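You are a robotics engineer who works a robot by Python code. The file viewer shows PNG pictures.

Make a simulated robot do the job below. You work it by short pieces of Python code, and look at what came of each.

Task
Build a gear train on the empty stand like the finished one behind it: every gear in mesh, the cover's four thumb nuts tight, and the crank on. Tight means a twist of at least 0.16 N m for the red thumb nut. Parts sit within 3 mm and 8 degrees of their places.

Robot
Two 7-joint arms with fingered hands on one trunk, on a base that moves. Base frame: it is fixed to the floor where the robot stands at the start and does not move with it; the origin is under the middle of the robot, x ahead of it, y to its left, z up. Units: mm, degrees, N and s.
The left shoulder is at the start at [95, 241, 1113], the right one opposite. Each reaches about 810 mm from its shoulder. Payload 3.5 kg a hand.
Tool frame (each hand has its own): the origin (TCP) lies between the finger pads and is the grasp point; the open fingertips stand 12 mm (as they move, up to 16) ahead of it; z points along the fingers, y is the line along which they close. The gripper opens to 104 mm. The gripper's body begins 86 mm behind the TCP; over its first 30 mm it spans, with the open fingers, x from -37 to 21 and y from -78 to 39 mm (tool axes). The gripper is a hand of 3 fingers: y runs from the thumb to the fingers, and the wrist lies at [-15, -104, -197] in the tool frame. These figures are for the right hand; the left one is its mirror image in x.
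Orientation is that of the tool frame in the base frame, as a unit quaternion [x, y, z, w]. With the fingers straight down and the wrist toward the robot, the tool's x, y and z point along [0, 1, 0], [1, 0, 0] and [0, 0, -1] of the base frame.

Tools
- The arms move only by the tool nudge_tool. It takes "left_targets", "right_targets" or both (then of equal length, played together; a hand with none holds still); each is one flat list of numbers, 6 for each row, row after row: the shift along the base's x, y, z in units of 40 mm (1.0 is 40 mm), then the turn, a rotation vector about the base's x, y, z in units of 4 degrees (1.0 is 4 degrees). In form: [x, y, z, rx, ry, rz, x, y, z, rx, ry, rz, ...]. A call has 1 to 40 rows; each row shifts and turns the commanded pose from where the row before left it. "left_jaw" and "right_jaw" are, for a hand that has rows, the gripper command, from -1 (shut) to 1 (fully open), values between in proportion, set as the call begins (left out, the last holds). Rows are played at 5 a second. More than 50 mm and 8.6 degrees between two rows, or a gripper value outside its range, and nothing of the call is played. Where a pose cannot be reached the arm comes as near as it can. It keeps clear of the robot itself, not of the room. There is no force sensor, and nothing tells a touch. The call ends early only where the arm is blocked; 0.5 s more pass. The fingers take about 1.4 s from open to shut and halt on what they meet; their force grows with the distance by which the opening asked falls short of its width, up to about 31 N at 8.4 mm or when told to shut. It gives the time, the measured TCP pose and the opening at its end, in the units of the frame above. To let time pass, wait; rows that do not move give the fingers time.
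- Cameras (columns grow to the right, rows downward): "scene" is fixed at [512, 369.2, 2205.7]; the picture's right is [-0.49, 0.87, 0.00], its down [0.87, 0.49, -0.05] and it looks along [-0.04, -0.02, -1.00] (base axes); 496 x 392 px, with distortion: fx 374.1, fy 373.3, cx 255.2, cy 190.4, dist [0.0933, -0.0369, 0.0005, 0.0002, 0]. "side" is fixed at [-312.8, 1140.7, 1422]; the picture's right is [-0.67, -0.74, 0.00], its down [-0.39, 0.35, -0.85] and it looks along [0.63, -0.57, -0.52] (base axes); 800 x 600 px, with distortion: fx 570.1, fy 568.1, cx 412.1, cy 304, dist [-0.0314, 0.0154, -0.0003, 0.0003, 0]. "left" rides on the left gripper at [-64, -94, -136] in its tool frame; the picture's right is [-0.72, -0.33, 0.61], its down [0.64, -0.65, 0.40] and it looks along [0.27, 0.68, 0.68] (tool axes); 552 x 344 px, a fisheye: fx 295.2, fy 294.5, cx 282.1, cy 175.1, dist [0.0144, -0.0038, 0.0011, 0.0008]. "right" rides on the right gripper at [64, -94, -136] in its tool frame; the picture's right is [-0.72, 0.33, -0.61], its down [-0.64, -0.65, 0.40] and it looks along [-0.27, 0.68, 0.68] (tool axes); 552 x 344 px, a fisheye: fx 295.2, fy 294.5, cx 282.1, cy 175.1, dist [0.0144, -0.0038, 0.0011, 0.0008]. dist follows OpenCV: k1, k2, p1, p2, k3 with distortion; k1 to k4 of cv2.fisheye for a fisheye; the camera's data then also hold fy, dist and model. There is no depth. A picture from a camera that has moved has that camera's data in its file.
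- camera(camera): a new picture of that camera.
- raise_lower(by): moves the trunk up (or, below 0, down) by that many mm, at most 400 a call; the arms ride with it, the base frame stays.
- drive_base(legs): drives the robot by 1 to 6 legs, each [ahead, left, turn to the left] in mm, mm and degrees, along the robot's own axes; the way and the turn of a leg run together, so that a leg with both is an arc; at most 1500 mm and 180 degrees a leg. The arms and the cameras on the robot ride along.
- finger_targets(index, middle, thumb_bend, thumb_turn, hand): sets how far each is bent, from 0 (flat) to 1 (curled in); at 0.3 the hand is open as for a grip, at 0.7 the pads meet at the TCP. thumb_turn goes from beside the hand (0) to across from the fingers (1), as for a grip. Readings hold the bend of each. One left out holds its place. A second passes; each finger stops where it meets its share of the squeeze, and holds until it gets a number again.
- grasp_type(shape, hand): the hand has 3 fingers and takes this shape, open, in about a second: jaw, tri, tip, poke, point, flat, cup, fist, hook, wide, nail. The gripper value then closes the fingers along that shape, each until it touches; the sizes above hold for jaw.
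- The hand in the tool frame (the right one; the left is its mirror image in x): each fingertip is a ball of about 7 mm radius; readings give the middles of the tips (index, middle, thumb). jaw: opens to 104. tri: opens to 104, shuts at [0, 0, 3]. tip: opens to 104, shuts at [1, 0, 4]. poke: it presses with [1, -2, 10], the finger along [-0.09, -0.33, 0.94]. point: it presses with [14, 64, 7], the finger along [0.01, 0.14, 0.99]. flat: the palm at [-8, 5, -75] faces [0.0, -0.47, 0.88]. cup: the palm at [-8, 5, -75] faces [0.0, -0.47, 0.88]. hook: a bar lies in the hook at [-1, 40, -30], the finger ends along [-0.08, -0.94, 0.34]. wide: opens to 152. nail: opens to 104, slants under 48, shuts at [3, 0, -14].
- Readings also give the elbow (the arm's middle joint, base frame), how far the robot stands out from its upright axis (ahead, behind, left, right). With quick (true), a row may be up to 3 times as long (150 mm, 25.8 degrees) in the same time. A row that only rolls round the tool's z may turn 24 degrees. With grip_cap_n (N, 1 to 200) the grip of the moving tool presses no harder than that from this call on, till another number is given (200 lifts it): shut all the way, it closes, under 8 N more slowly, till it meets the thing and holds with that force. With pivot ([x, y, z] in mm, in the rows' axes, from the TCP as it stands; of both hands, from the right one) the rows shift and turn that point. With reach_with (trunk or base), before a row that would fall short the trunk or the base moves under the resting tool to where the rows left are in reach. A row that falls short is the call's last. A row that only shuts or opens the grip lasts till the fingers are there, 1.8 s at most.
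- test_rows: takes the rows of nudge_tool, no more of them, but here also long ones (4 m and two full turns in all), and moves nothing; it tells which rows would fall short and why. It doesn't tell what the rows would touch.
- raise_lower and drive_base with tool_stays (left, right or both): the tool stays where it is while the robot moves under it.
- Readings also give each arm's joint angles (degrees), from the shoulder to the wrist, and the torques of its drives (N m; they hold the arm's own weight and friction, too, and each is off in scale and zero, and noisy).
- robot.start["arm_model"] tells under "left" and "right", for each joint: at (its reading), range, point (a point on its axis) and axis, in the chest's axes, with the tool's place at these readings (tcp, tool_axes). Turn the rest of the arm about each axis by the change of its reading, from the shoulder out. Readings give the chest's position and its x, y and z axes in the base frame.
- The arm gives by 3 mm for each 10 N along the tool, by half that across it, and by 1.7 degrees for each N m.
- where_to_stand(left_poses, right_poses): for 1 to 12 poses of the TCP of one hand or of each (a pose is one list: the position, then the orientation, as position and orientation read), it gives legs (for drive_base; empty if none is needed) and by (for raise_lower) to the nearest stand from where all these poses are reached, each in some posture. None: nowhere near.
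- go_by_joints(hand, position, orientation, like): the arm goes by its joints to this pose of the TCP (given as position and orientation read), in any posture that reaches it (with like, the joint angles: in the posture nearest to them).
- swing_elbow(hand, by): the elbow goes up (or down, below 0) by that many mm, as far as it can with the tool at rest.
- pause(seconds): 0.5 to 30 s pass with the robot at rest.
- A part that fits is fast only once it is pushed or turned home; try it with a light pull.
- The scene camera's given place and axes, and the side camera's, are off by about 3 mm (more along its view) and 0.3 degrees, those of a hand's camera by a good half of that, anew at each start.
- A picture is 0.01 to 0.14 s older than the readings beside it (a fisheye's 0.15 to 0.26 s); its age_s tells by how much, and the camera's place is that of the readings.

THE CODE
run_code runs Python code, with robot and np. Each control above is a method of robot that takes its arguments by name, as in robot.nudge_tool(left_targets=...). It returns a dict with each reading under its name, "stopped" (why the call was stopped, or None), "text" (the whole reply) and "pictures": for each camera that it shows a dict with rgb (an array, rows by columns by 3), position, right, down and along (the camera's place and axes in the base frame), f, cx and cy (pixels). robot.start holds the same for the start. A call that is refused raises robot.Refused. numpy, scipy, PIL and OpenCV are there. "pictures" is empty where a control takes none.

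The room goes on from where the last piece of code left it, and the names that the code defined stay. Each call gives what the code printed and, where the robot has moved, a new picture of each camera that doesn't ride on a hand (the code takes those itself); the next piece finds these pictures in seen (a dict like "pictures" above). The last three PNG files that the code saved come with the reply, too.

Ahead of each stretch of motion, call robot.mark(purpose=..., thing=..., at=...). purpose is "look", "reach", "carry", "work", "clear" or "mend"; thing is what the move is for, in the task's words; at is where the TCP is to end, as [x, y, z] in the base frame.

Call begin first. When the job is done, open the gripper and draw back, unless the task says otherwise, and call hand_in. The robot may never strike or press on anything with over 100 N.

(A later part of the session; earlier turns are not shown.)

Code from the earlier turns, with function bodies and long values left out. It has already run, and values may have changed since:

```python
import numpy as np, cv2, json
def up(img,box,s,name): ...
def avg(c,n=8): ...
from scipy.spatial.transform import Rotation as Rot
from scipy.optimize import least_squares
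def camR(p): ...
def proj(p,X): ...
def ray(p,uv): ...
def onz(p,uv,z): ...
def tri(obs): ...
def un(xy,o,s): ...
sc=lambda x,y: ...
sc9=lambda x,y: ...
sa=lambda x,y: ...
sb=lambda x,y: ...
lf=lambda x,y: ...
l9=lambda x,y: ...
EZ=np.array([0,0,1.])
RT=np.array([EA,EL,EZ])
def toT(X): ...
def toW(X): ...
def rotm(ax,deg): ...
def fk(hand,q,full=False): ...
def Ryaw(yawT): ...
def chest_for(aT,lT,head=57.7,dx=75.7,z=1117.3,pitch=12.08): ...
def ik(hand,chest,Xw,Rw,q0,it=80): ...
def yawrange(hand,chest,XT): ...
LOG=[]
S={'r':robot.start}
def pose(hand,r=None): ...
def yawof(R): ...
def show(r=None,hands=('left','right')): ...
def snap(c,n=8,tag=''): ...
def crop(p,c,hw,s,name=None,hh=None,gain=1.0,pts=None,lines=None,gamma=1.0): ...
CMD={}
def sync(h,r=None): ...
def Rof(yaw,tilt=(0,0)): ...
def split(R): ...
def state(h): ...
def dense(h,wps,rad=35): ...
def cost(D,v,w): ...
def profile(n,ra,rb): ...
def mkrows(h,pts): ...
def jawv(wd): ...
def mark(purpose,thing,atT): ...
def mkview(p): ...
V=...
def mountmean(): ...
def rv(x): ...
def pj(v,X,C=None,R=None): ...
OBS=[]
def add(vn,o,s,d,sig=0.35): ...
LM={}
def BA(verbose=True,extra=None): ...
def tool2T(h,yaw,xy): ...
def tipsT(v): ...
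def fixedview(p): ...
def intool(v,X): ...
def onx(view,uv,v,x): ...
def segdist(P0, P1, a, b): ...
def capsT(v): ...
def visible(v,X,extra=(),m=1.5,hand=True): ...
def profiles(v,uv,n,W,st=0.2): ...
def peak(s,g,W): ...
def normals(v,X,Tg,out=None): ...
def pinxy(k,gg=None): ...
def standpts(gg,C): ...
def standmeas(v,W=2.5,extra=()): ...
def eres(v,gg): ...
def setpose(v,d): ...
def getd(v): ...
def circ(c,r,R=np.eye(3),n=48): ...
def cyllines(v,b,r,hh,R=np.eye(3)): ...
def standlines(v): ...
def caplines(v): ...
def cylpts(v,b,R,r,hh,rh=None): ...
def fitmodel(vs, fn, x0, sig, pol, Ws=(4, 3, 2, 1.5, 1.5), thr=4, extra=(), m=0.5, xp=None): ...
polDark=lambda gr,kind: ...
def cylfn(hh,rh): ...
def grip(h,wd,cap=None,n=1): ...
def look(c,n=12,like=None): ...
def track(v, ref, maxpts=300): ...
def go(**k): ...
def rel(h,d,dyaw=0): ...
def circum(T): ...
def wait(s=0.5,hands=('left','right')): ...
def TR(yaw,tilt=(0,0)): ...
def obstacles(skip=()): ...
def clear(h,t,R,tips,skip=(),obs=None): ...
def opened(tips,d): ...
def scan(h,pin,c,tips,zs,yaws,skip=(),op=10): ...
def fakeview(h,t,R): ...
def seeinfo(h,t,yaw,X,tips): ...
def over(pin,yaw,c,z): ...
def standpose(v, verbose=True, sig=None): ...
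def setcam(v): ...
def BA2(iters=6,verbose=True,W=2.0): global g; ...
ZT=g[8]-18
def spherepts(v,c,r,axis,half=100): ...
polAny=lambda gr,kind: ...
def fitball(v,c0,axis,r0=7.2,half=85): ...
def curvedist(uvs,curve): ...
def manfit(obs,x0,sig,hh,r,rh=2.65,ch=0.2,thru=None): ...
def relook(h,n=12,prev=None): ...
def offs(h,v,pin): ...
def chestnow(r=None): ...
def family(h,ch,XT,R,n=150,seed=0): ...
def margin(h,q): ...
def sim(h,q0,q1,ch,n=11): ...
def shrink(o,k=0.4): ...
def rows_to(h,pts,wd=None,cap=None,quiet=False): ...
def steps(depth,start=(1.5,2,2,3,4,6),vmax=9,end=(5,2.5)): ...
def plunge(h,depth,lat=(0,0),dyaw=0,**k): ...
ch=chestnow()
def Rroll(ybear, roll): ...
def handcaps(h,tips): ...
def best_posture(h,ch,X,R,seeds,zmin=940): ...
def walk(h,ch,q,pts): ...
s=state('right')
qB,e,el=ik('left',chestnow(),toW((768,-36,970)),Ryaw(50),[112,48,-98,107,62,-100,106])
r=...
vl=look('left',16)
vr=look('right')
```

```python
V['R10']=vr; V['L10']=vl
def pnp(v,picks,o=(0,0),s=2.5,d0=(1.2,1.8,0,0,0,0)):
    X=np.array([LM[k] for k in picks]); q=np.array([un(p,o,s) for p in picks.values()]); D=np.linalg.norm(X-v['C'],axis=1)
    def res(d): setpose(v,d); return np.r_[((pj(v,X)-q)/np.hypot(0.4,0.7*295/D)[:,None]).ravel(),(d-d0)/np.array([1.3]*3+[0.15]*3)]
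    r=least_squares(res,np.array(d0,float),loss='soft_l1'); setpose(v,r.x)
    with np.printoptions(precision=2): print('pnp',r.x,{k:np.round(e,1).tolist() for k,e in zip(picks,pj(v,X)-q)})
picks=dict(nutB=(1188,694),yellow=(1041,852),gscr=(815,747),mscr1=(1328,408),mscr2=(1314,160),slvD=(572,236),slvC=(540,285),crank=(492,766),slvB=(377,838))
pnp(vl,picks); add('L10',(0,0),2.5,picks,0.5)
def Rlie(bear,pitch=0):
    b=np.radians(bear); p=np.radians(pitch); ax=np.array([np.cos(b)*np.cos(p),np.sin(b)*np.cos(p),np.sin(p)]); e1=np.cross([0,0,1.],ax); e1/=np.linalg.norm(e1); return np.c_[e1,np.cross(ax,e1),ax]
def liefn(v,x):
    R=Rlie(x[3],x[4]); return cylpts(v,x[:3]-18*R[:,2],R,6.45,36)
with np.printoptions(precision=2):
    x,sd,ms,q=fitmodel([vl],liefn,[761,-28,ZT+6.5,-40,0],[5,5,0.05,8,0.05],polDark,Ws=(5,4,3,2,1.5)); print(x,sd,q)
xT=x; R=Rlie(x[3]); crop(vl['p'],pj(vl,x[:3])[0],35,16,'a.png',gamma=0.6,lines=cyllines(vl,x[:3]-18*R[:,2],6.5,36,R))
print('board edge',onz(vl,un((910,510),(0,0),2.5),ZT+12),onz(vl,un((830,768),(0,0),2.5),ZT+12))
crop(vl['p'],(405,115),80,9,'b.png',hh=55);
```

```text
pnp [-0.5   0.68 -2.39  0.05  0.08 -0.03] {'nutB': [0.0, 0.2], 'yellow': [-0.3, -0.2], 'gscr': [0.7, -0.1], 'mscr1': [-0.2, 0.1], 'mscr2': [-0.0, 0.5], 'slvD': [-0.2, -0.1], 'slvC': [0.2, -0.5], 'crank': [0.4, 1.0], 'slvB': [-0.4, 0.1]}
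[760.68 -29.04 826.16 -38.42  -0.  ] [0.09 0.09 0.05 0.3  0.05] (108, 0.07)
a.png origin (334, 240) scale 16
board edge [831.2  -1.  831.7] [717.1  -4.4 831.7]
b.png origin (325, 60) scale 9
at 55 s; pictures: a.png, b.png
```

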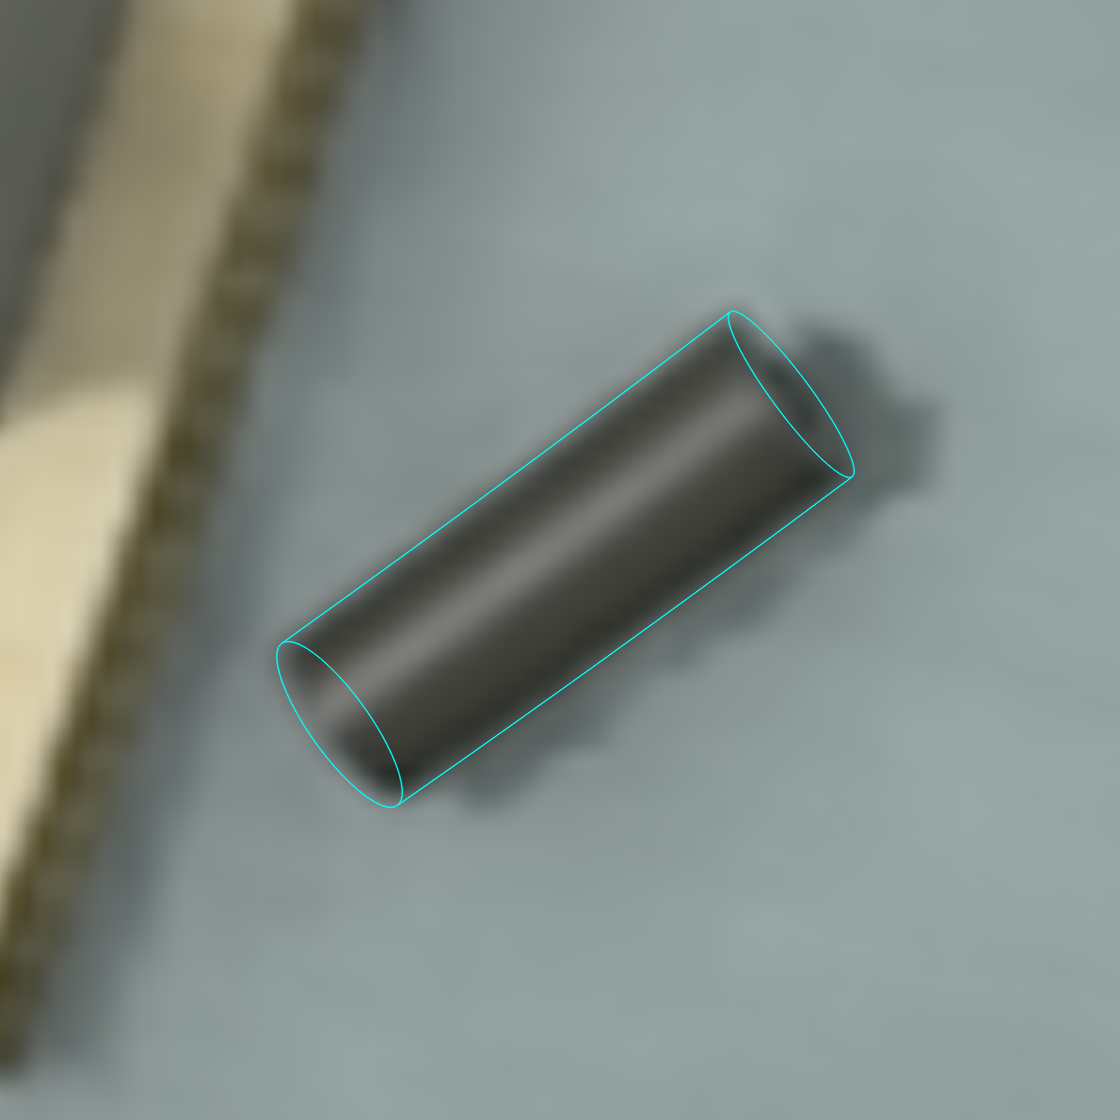

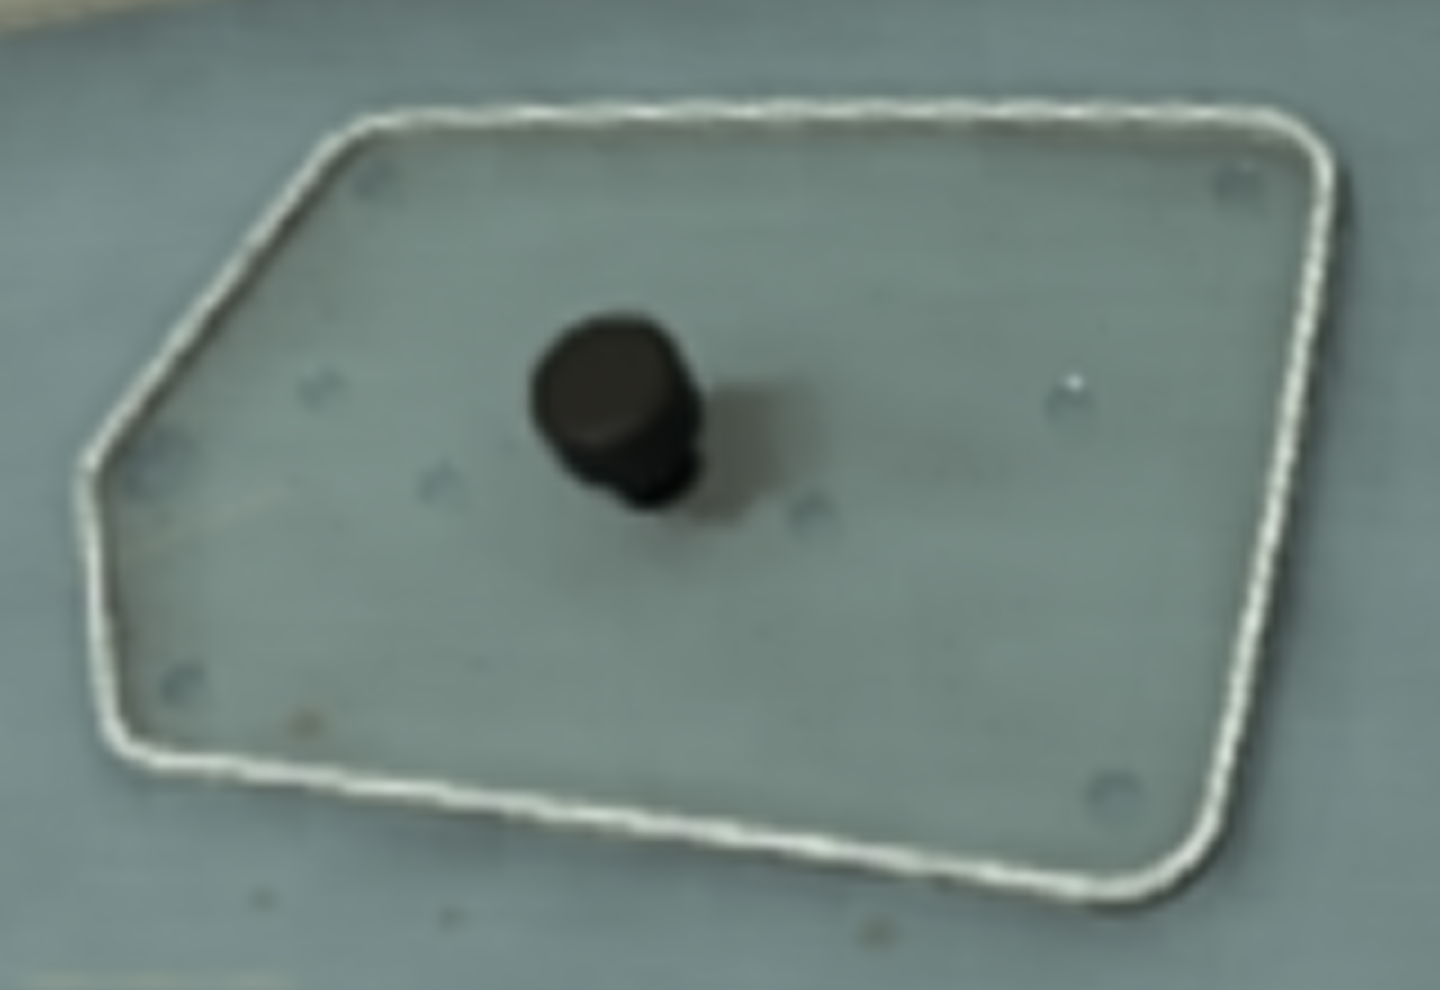

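```python
ids=[p['id'] for p in LOG if p['cam']=='right' and p['r']['left_shape']=='nail']; print(ids)
v_=mkview(LOG[ids[0]]); setcam(v_); setpose(v_,[1.42,1.85,0.96,0.22,0.07,0.04])
t,R=pose('left',v_['p']['r']); t=toT(t)+[1.3,1.8,0.1]; R=RT@R
def balls(v,h,t,R,tips,sel):
    L=[]
    for j in sel:
        a,b,r=handcaps(h,tips)[j]
        for c in (a,b): L.append((pj(v,spherepts(v,t+R@c,r,EZ,180)[0]),(255,120,0)))
    return L
crop(v_['p'],(335,28),35,18,'a.png',hh=28,gamma=0.6,lines=balls(v_,'left',t,R,v_['p']['r']['left_fingertips'],(1,2,4,6)))
ps=snap('side',6); vs=fixedview(ps)
crop(ps,(333,240),25,22,'b.png',gamma=0.6,lines=balls(vs,'left',vl['t'],vl['Rt'],S['r']['left_fingertips'],(1,2,4,6)));
```

```text
[42, 43, 44, 45, 47, 48, 50]
a.png origin (300, 0) scale 18
b.png origin (308, 215) scale 22
at 55 s; pictures: a.png, b.png
```

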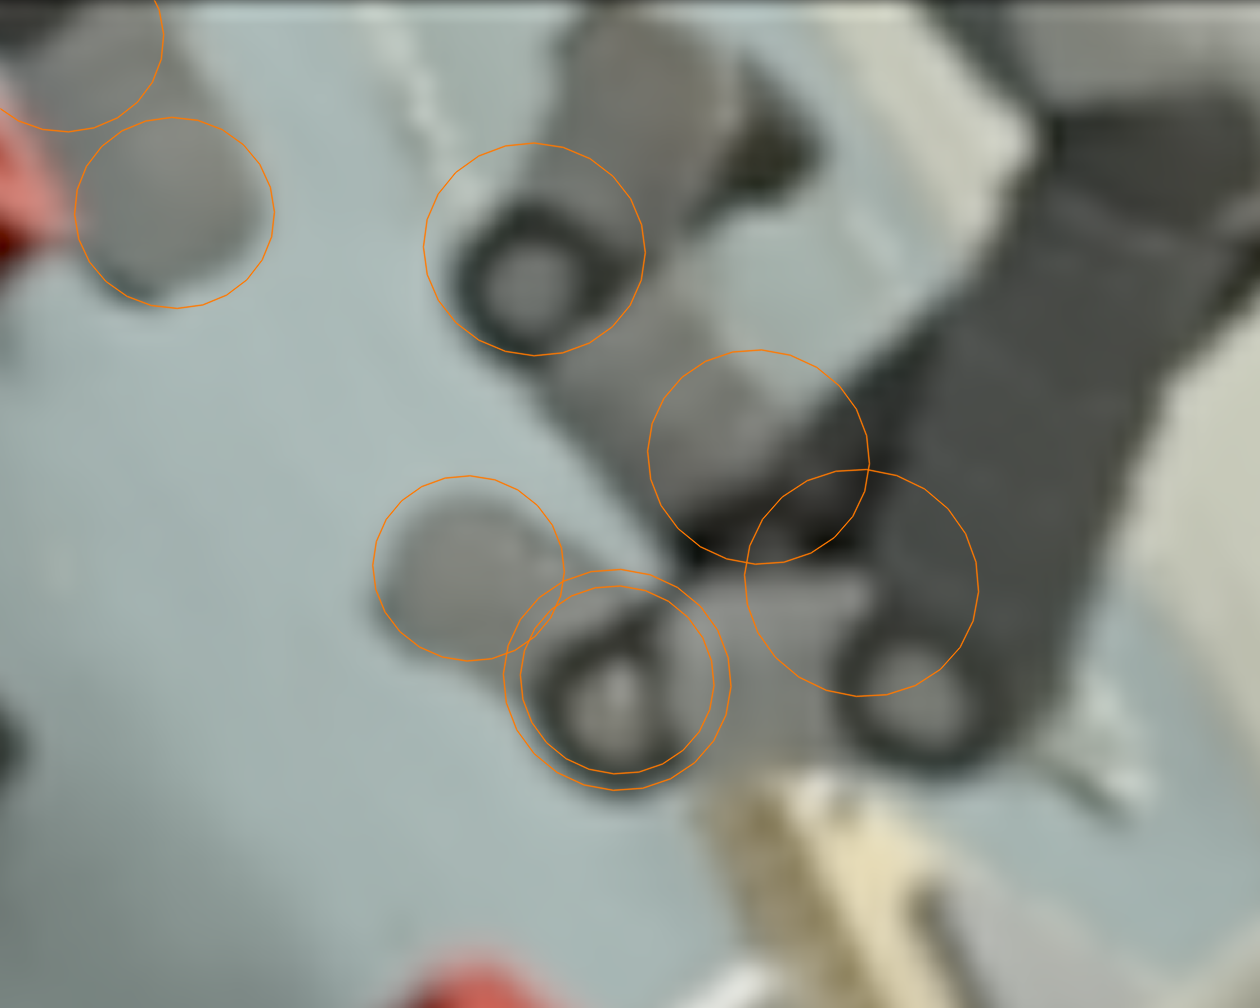

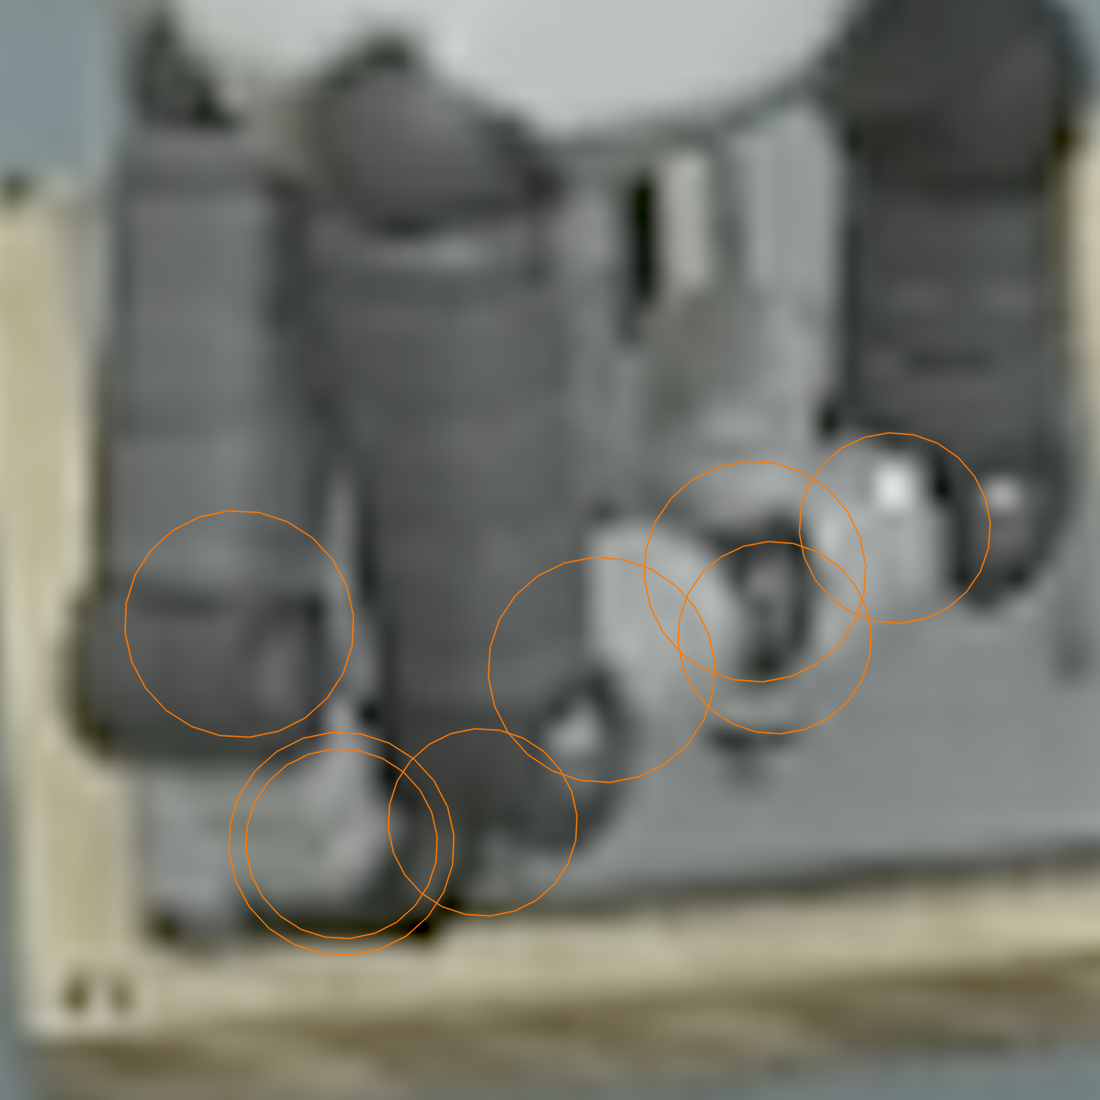

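```python
def setR(R): y,tl=split(R); return y,tl[0],tl[1]
PIN_N=np.array([-2.1,-0.7,-14.0])
Rpk=Rroll(51.6,-8); ax=Rlie(xT[3])[:,2]; ydir=(RT@Rpk)[:,1]
tgt=xT[:3]+12*ax-1.0*ydir; tgt[2]=ZT+8.8
off=vl['t']-CMD['left'][0]; print('off',off)
tL=tgt-(RT@Rpk)@PIN_N-off; print(tL,setR(Rpk))
mark('mend','fallen 36 mm black spacer',tL)
go(L=[(tL[0],tL[1],tL[2]+50,*setR(Rpk))],lw=21,v=30,rb=3)
go(L=[(tL[0],tL[1],tL[2]+9,*setR(Rpk))],v=10)
vl=look('left',16); setpose(vl,getd(V['L10']))
T=tipsT(vl)
up(vl['p']['rgb'],(0,0,552,344),2.5,'a.png')
R=Rlie(xT[3]); crop(vl['p'],(280,225),55,11,'b.png',gamma=0.6,lines=cyllines(vl,xT[:3]-18*R[:,2],6.5,36,R),pts=pj(vl,T));
```

```text
off [-0.1  1.3 -0.4]
[766.8 -35.5 815.3] (np.float64(51.599999999999994), np.float64(4.9691822422264815), np.float64(6.269547658606718))
left T [766.6 -35.3 865.1] yaw 51.6 tilt [4.8 6.3] w 21.4 elb [ 545.4   92.9 1107.8] q [ 102   44  -99  101   55 -100  107]
t 56.6 base T [ 206.9 -336.8] 57.3 chest [ 283.8 -333.2 1119.5] stopped None
  left cmd [766.8 -35.5 865.3  51.6   5.    6.3] err [-0.2  0.2 -0.2] tips [[-2.9, 18.2, -14.5], [9.1, -3.6, -46.6], [-2.6, -19.5, -14.7]]
  > left joints allow a turn about the tool's z of: [190.0, -100.0]
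left T [766.1 -34.7 824.8] yaw 51.5 tilt [4.8 6.3] w 21.4 elb [ 542.1   92.4 1089.3] q [  97   43 -100   99   52  -97  109]
t 58.1 base T [ 206.9 -336.8] 57.3 chest [ 283.8 -333.2 1119.5] stopped None
  left cmd [766.8 -35.5 824.3  51.6   5.    6.3] err [-0.7  0.8  0.5] tips [[-2.9, 18.2, -14.5], [9.1, -3.6, -46.6], [-2.6, -19.5, -14.7]]
  > left joints allow a turn about the tool's z of: [180.0, -100.0]
b.png origin (225, 170) scale 11
at 58 s; pictures: scene, side, a.png, b.png
```

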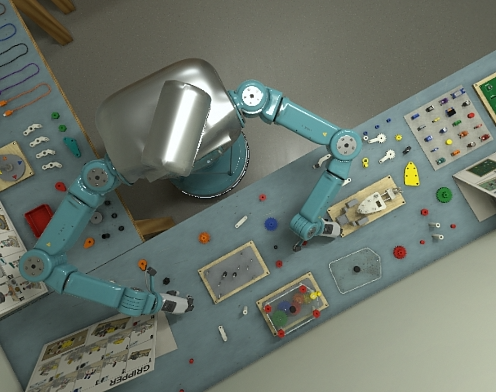

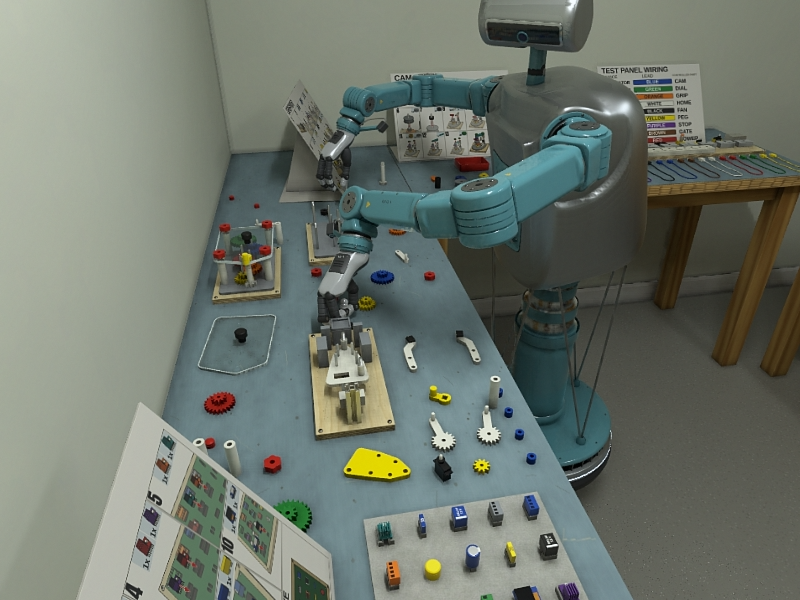

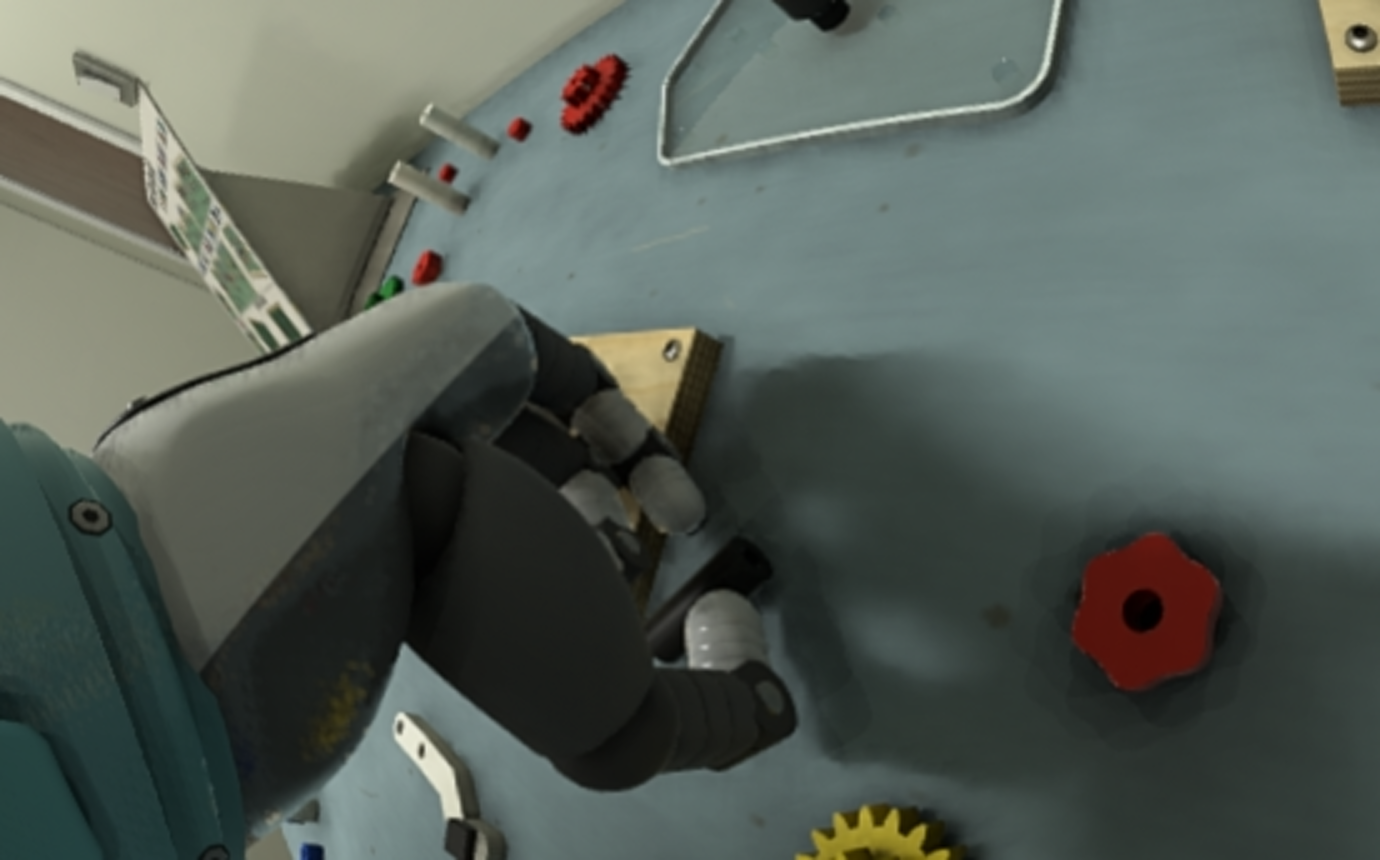

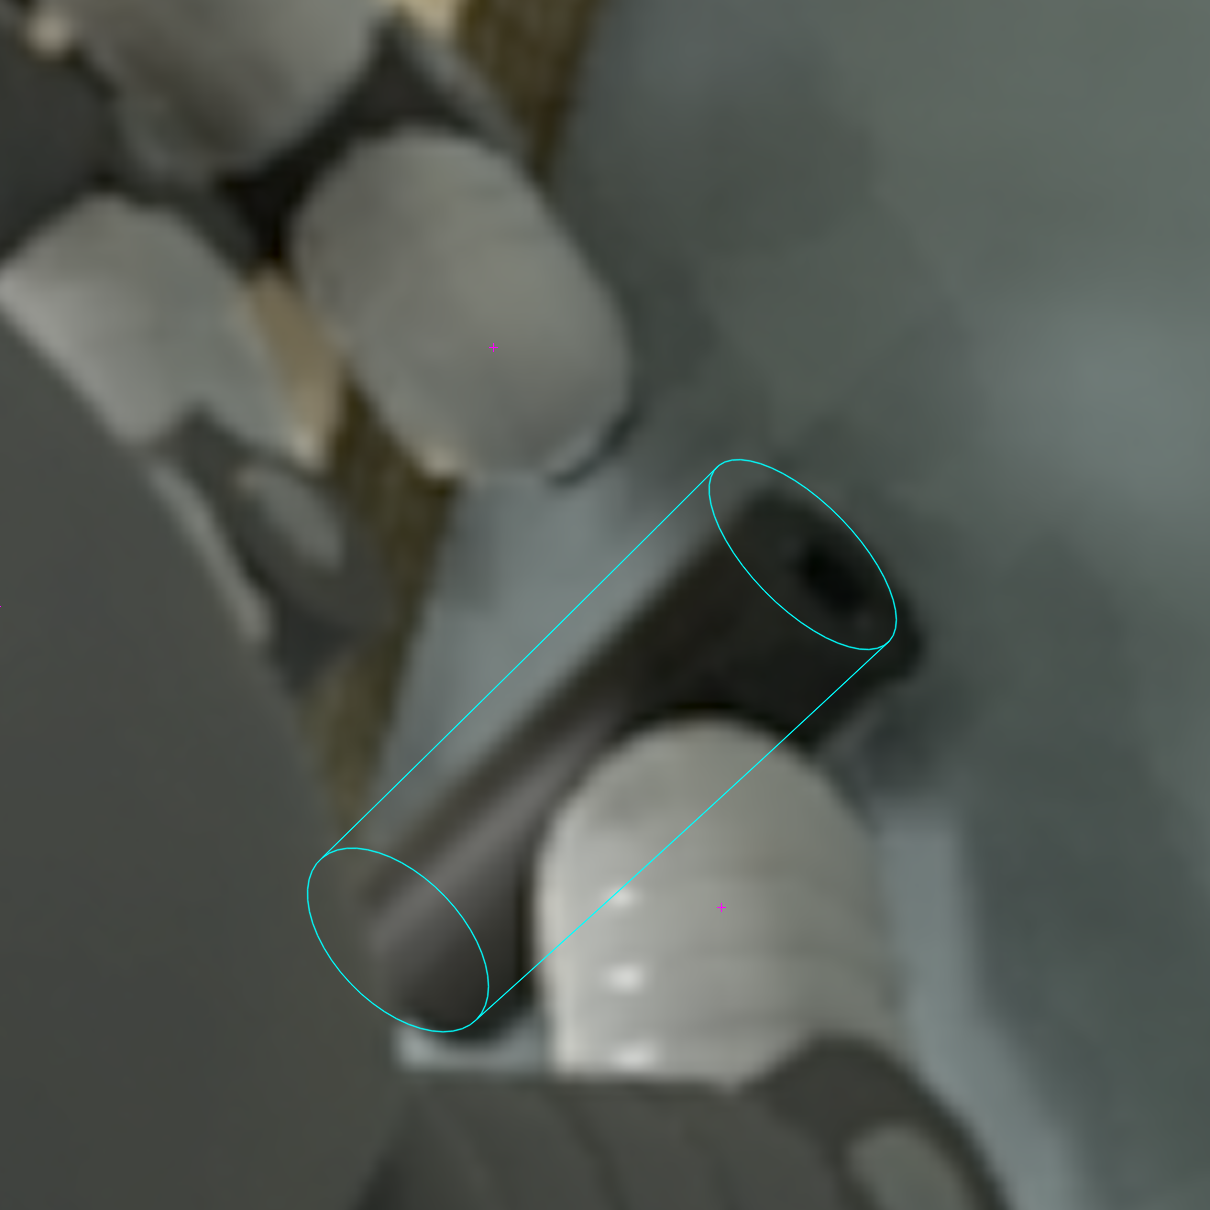

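```python
V['L11']=vl
add('L10',(0,0),2.5,dict(gscr2=(889,520),spotA=(1107,695),link3=(629,793),red=(743,252)),0.45)
add('L11',(0,0),2.5,dict(gscr2=(672,349),spotA=(996,615),nutB=(1142,610),mscr1=(1360,38),slvD=(427,115),slvC=(396,174)),0.45)
add('L2',(0,0),2.5,dict(spotA=(800,469)),0.5); add('L3',(0,0),2.5,dict(spotA=(667,365)),0.5)
for k in ('gscr2','spotA'): LM[k]=tri([(V[o[0]],o[2]) for o in OBS if o[1]==k])[0]; print(k,LM[k])
def localBA(vn,names,fixedsig=0.7,d0=(1.2,1.8,0,0,0,0),ztab=()):
    # free: poses of vn and the landmarks (held loosely by their old values and by other views)
    ob=[o for o in OBS if o[1] in names]; x0=np.r_[np.concatenate([getd(V[k]) for k in vn]),np.concatenate([LM[k] for k in names])]; n=6*len(vn)
    def res(x):
        out=[]
        for i,k in enumerate(vn): setpose(V[k],x[6*i:6*i+6]); out.append((x[6*i:6*i+6]-d0)/np.array([1.3]*3+[0.15]*3))
        L={k:x[n+3*j:n+3*j+3] for j,k in enumerate(names)}
        for o in ob: e=(pj(V[o[0]],L[o[1]])[0]-o[2])/(o[3] if o[0] in vn else o[3]*1.5); out.append(e/(1+(e/2)**2)**0.3)
        out.append((x[n:]-x0[n:])/5); out.append(np.array([(L[k][2]-ZT)/0.2 for k in ztab]))
        return np.concatenate(out)
    r=least_squares(res,x0,method='lm'); res(r.x); sd=np.sqrt(np.diag(np.linalg.inv(r.jac.T@r.jac)))
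    for j,k in enumerate(names): LM[k]=r.x[n+3*j:n+3*j+3].copy()
    with np.printoptions(precision=2):
        for i,k in enumerate(vn): print(k,r.x[6*i:6*i+6],'+-',sd[6*i:6*i+3])
    print({k:np.round(LM[k],1).tolist() for k in names})
localBA(['L10','L11'],['gscr2','spotA','nutB','mscr1','mscr2','slvD','slvC','yellow','gscr','crank','slvB','red'],ztab=['spotA'])
with np.printoptions(precision=2):
    x,sd,ms,q=fitmodel([V['L10'],vl],liefn,xT,[5,5,2,8,0.05],polDark,Ws=(5,4,3,2,1.5)); print(x,sd,q)
    x,sd,ms,q=fitmodel([vl],liefn,[x[0],x[1],ZT+6.5,x[3],0],[5,5,0.05,8,0.05],polDark,Ws=(4,3,2,1.5)); print(x,sd,q)
T=tipsT(vl); Rl=Rlie(x[3]); print('tips in spacer frame (side, up, along)',(T-x[:3])@Rl)
crop(vl['p'],(280,225),55,11,'b.png',gamma=0.6,lines=cyllines(vl,x[:3]-18*Rl[:,2],6.5,36,Rl),pts=pj(vl,T));
```

```text
gscr2 [825.5  10.3 827.2]
spotA [ 775.8 -101.8  820.1]
L10 [-0.5   0.73 -1.9  -0.02  0.07  0.01] +- [0.48 0.41 0.67]
L11 [ 0.73  0.75  0.24  0.15 -0.07  0.05] +- [0.36 0.32 0.56]
{'gscr2': [825.4, 7.7, 831.9], 'spotA': [776.7, -101.0, 819.7], 'nutB': [782.5, -131.9, 832.7], 'mscr1': [894.3, -167.9, 831.7], 'mscr2': [1016.5, -165.8, 832.9], 'slvD': [979.3, 294.7, 874.2], 'slvC': [937.7, 305.7, 874.1], 'yellow': [716.6, -99.1, 836.5], 'gscr': [722.9, 5.1, 832.2], 'crank': [624.4, 209.2, 827.4], 'slvB': [552.7, 233.9, 874.2], 'red': [975.3, 157.5, 835.3]}
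[760.85 -29.04 826.11 -38.31  -0.  ] [0.05 0.12 0.16 0.23 0.05] (167, 0.08)
[760.88 -29.09 826.16 -38.33  -0.  ] [0.07 0.09 0.05 0.36 0.05] (59, 0.09)
tips in spacer frame (side, up, along) [[ 18.1  12.8  12.6]
 [ -3.7  46.3   5.1]
 [-19.6  13.1  12.2]]
b.png origin (225, 170) scale 11
at 58 s; pictures: b.png
```

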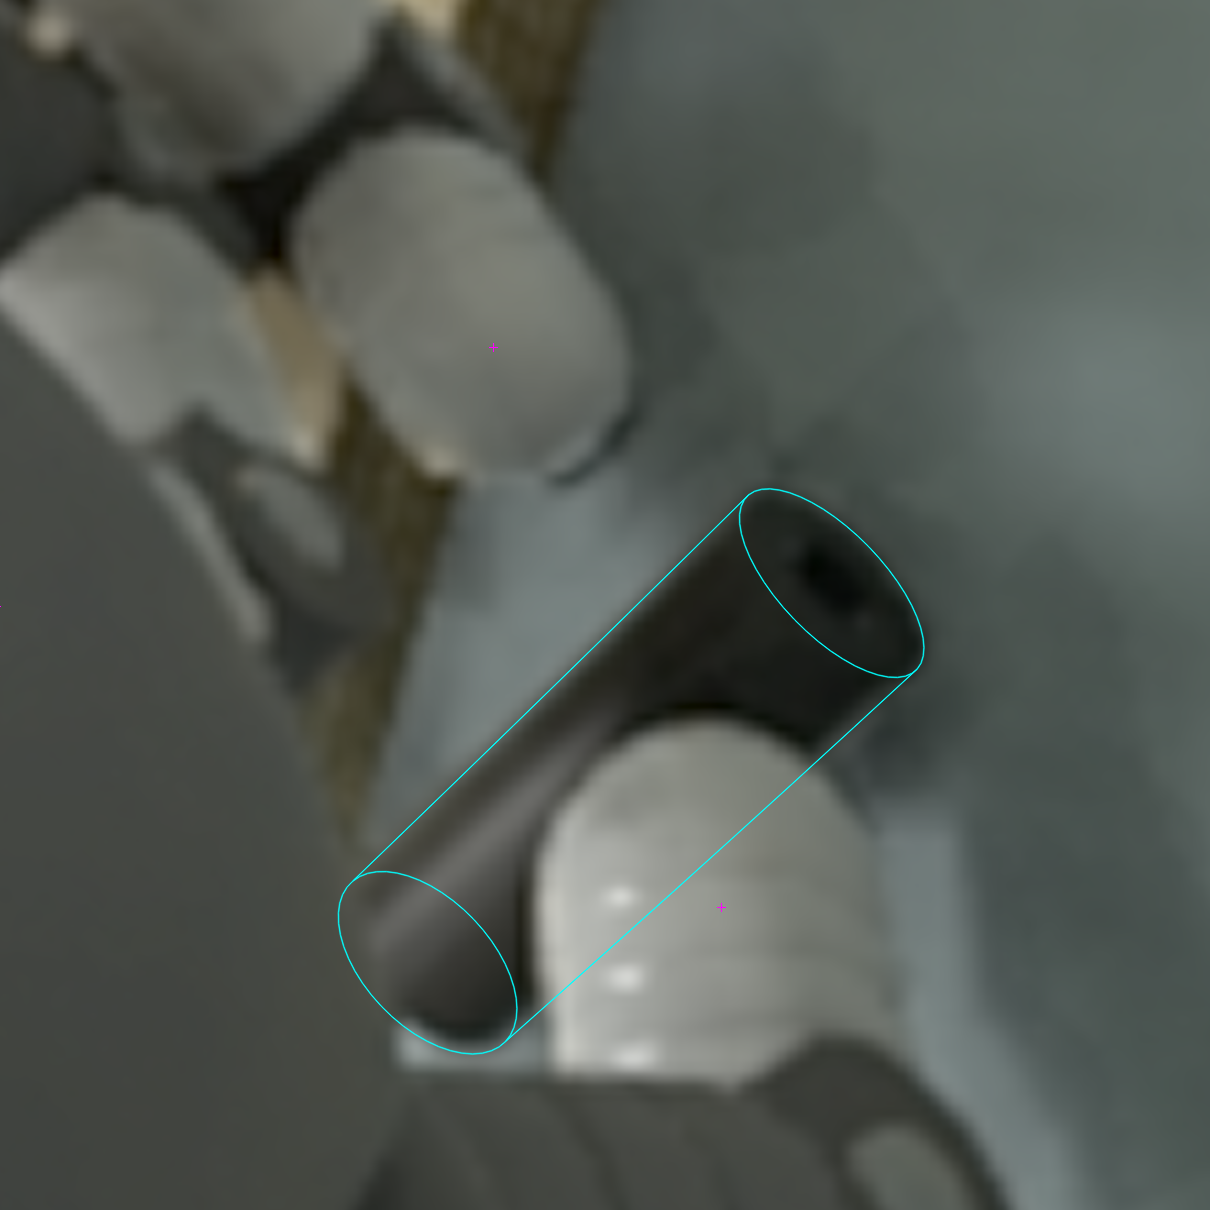

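```python
xT=x.copy()
go(L=[rel('left',-0.8*Rl[:,2]+[0,0,-11.2])],v=4)
vl=look('left',16); V['L12']=vl; setpose(vl,getd(V['L11']))
def follow(v,ref,names):
    # carry the landmark picks of ref over to v by template matching
    out={}
    a=ref['p']['img'].mean(2); b=v['p']['img'].mean(2)
    for k in names:
        p0=pj(ref,LM[k]).astype(np.float32); p1=pj(v,LM[k]).astype(np.float32)
        if not(8<p1[0,0]<544 and 8<p1[0,1]<336): continue
        q,st,er=cv2.calcOpticalFlowPyrLK(a.astype(np.uint8),b.astype(np.uint8),p0,p1.copy(),winSize=(13,13),maxLevel=1,flags=cv2.OPTFLOW_USE_INITIAL_FLOW)
        if st[0]: out[k]=q[0]
    X=np.array([LM[k] for k in out]); q=np.array(list(out.values())); d0=getd(ref)
    def res(d): setpose(v,d); return np.r_[(pj(v,X)-q).ravel()/0.25,(d-d0)/np.array([0.8]*3+[0.12]*3)]
    r=least_squares(res,d0,loss='soft_l1'); setpose(v,r.x)
    with np.printoptions(precision=2): print('follow',r.x,np.round(pj(v,X)-q,1).tolist())
follow(vl,V['L11'],['gscr2','spotA','nutB','mscr1','slvD','slvC','red'])
T=tipsT(vl); print('tips in spacer frame',(T-xT[:3])@Rl)
crop(vl['p'],(275,222),50,12,'b.png',gamma=0.6,lines=cyllines(vl,xT[:3]-18*Rl[:,2],6.5,36,Rl),pts=pj(vl,T));
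```

```text
left T [767.5 -34.5 813.4] yaw 51.5 tilt [4.9 6.2] w 21.4 elb [ 542.3   88.7 1080.5] q [  95   42 -100   99   51  -96  109]
t 59.5 base T [ 206.9 -336.8] 57.3 chest [ 283.5 -333.4 1119.5] stopped None
  left cmd [766.2 -35.  813.1  51.6   5.    6.3] err [1.3 0.5 0.3] tips [[-2.6, 17.2, -13.8], [9.1, -3.6, -46.6], [-2.6, -19.5, -14.7]]
  > left joints allow a turn about the tool's z of: [180.0, -100.0]
follow [-0.98  0.92  0.47  0.19 -0.13 -0.01] [[-0.2, 0.2], [0.2, -0.0], [-0.1, -0.0], [0.1, -0.1], [-0.1, 0.1], [0.1, -0.2]]
tips in spacer frame [[ 17.1   1.1  11.8]
 [ -3.8  35.1   4.6]
 [-19.6   1.9  11.8]]
b.png origin (225, 172) scale 12
at 59 s; pictures: scene, side, b.png
```

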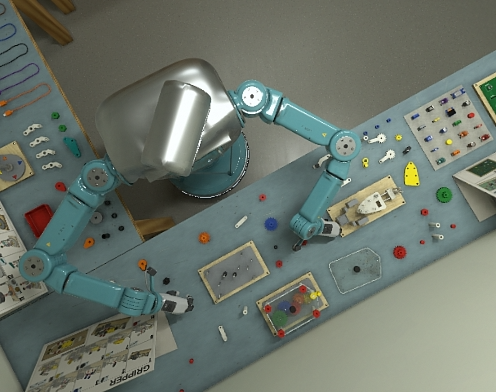

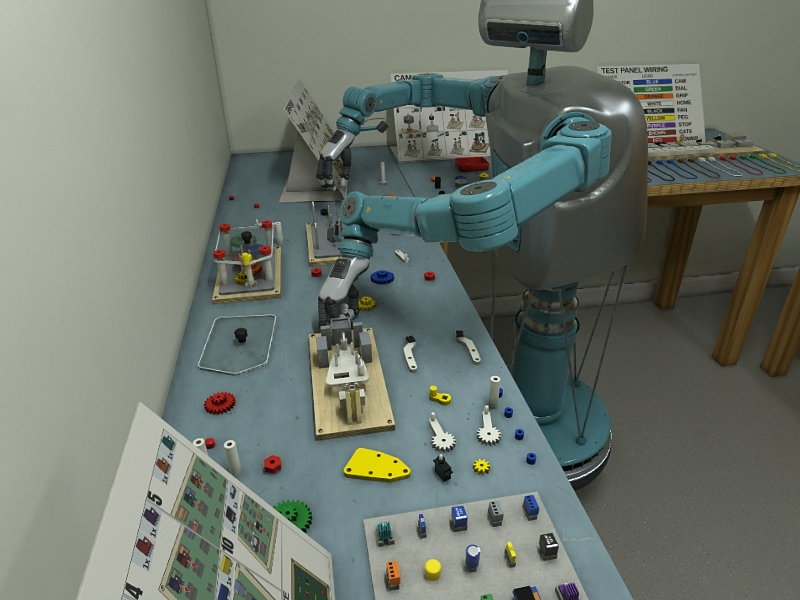

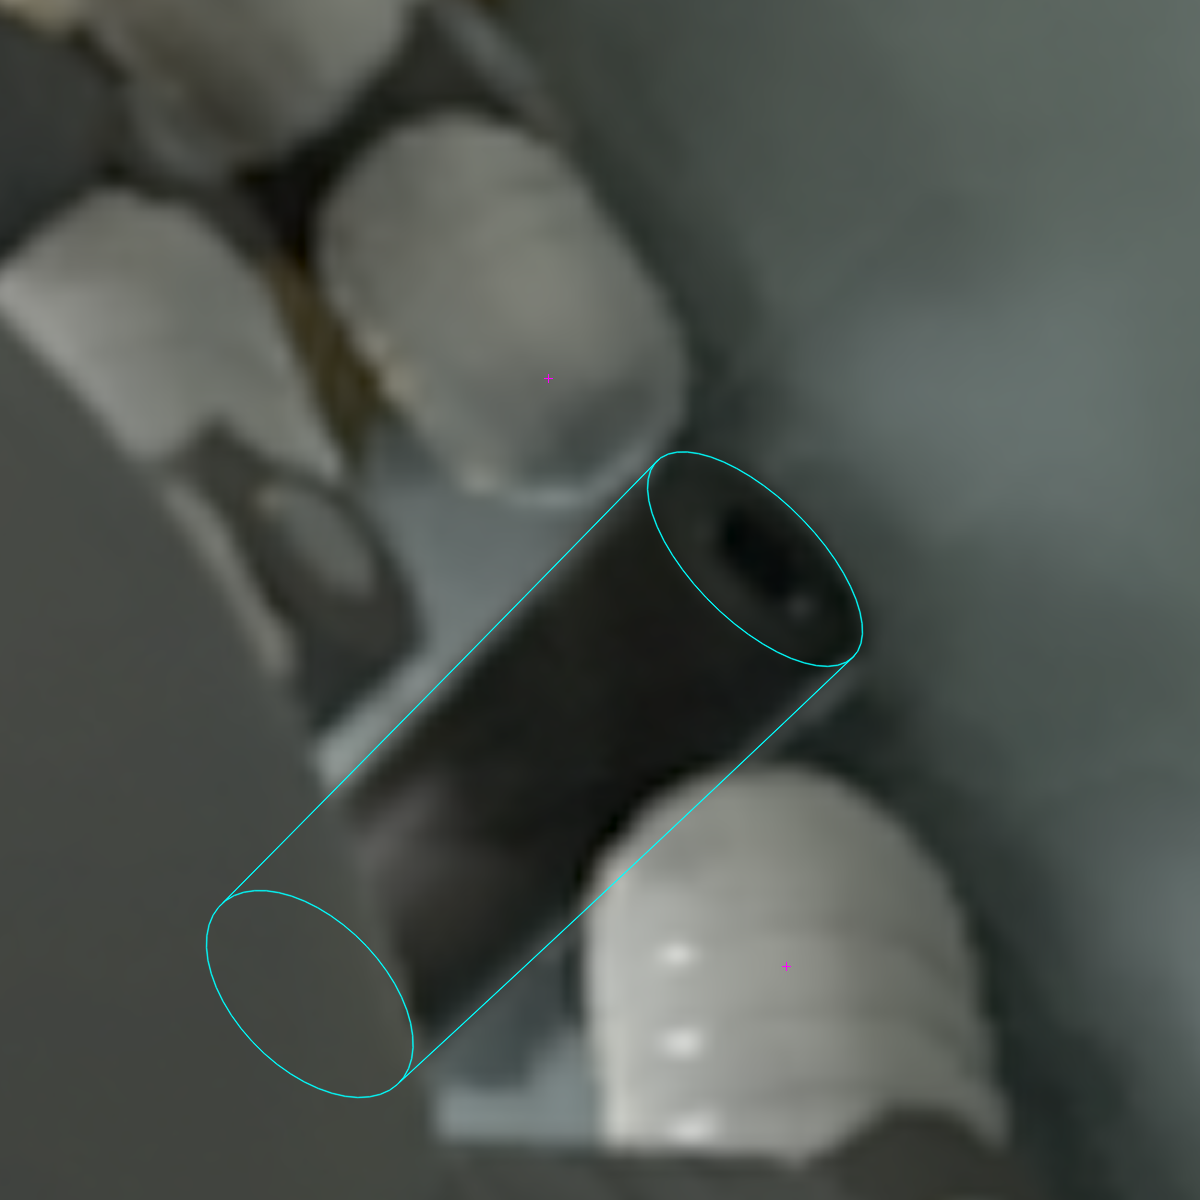

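```python
grip('left',0,cap=5,n=1)
wait(0.5,('left',))
v=look('left',16); setpose(v,getd(vl)); follow(v,V['L12'],['gscr2','spotA','nutB','mscr1','slvD','slvC','red']); vl=v
with np.printoptions(precision=2):
    x,sd,ms,q=fitmodel([vl],liefn,xT,[3,3,0.1,8,0.1],polDark,Ws=(4,3,2,1.5),m=-1); print(x,sd,q)
T=tipsT(vl); Rl=Rlie(x[3]); print('tips in spacer frame',(T-x[:3])@Rl)
crop(vl['p'],(275,222),50,12,'b.png',gamma=0.6,lines=cyllines(vl,x[:3]-18*Rl[:,2],6.5,36,Rl),pts=pj(vl,T));
```

```text
left T [767.5 -34.1 813. ] yaw 51.6 tilt [4.9 6.2] w 11.8 elb [ 542.3   88.7 1080.5] q [  95   42 -100   99   51  -96  109]
t 60.6 base T [ 206.9 -336.8] 57.3 chest [ 283.6 -333.2 1119.5] stopped None
tips [[-3.8, 11.3, -14.2], [8.4, -3.8, -49.4], [-2.9, -14.0, -16.5]] bend [0.74, 0.95, 0.5, 1.0]
left T [767.3 -34.3 813.1] yaw 51.6 tilt [4.9 6.2] w 10.4 elb [ 542.3   88.7 1080.5] q [  95   42 -100   99   51  -96  109]
t 61.1 base T [ 206.9 -336.8] 57.3 chest [ 283.5 -333.3 1119.5] stopped None
left tips [[-3.8, 11.3, -14.2], [9.2, -3.7, -53.6], [-3.1, -13.6, -14.6]] bend [0.74, 0.98, 0.5, 1.0] circ [-3.  -1.1 12.5]
follow [-0.57  1.3   0.42  0.16 -0.1  -0.05] [[-0.0, -0.0], [-0.0, 0.0], [-0.0, -0.0], [-0.0, 0.0], [0.0, -0.1], [0.0, 0.0]]
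[761.3  -29.41 826.15 -38.56  -0.  ] [0.08 0.14 0.1  0.56 0.1 ] (49, 0.16)
tips in spacer frame [[ 11.8   0.9  12.2]
 [ -3.3  41.7   4.8]
 [-13.1   1.4  11.6]]
b.png origin (225, 172) scale 12
at 61 s; pictures: scene, side, b.png
```

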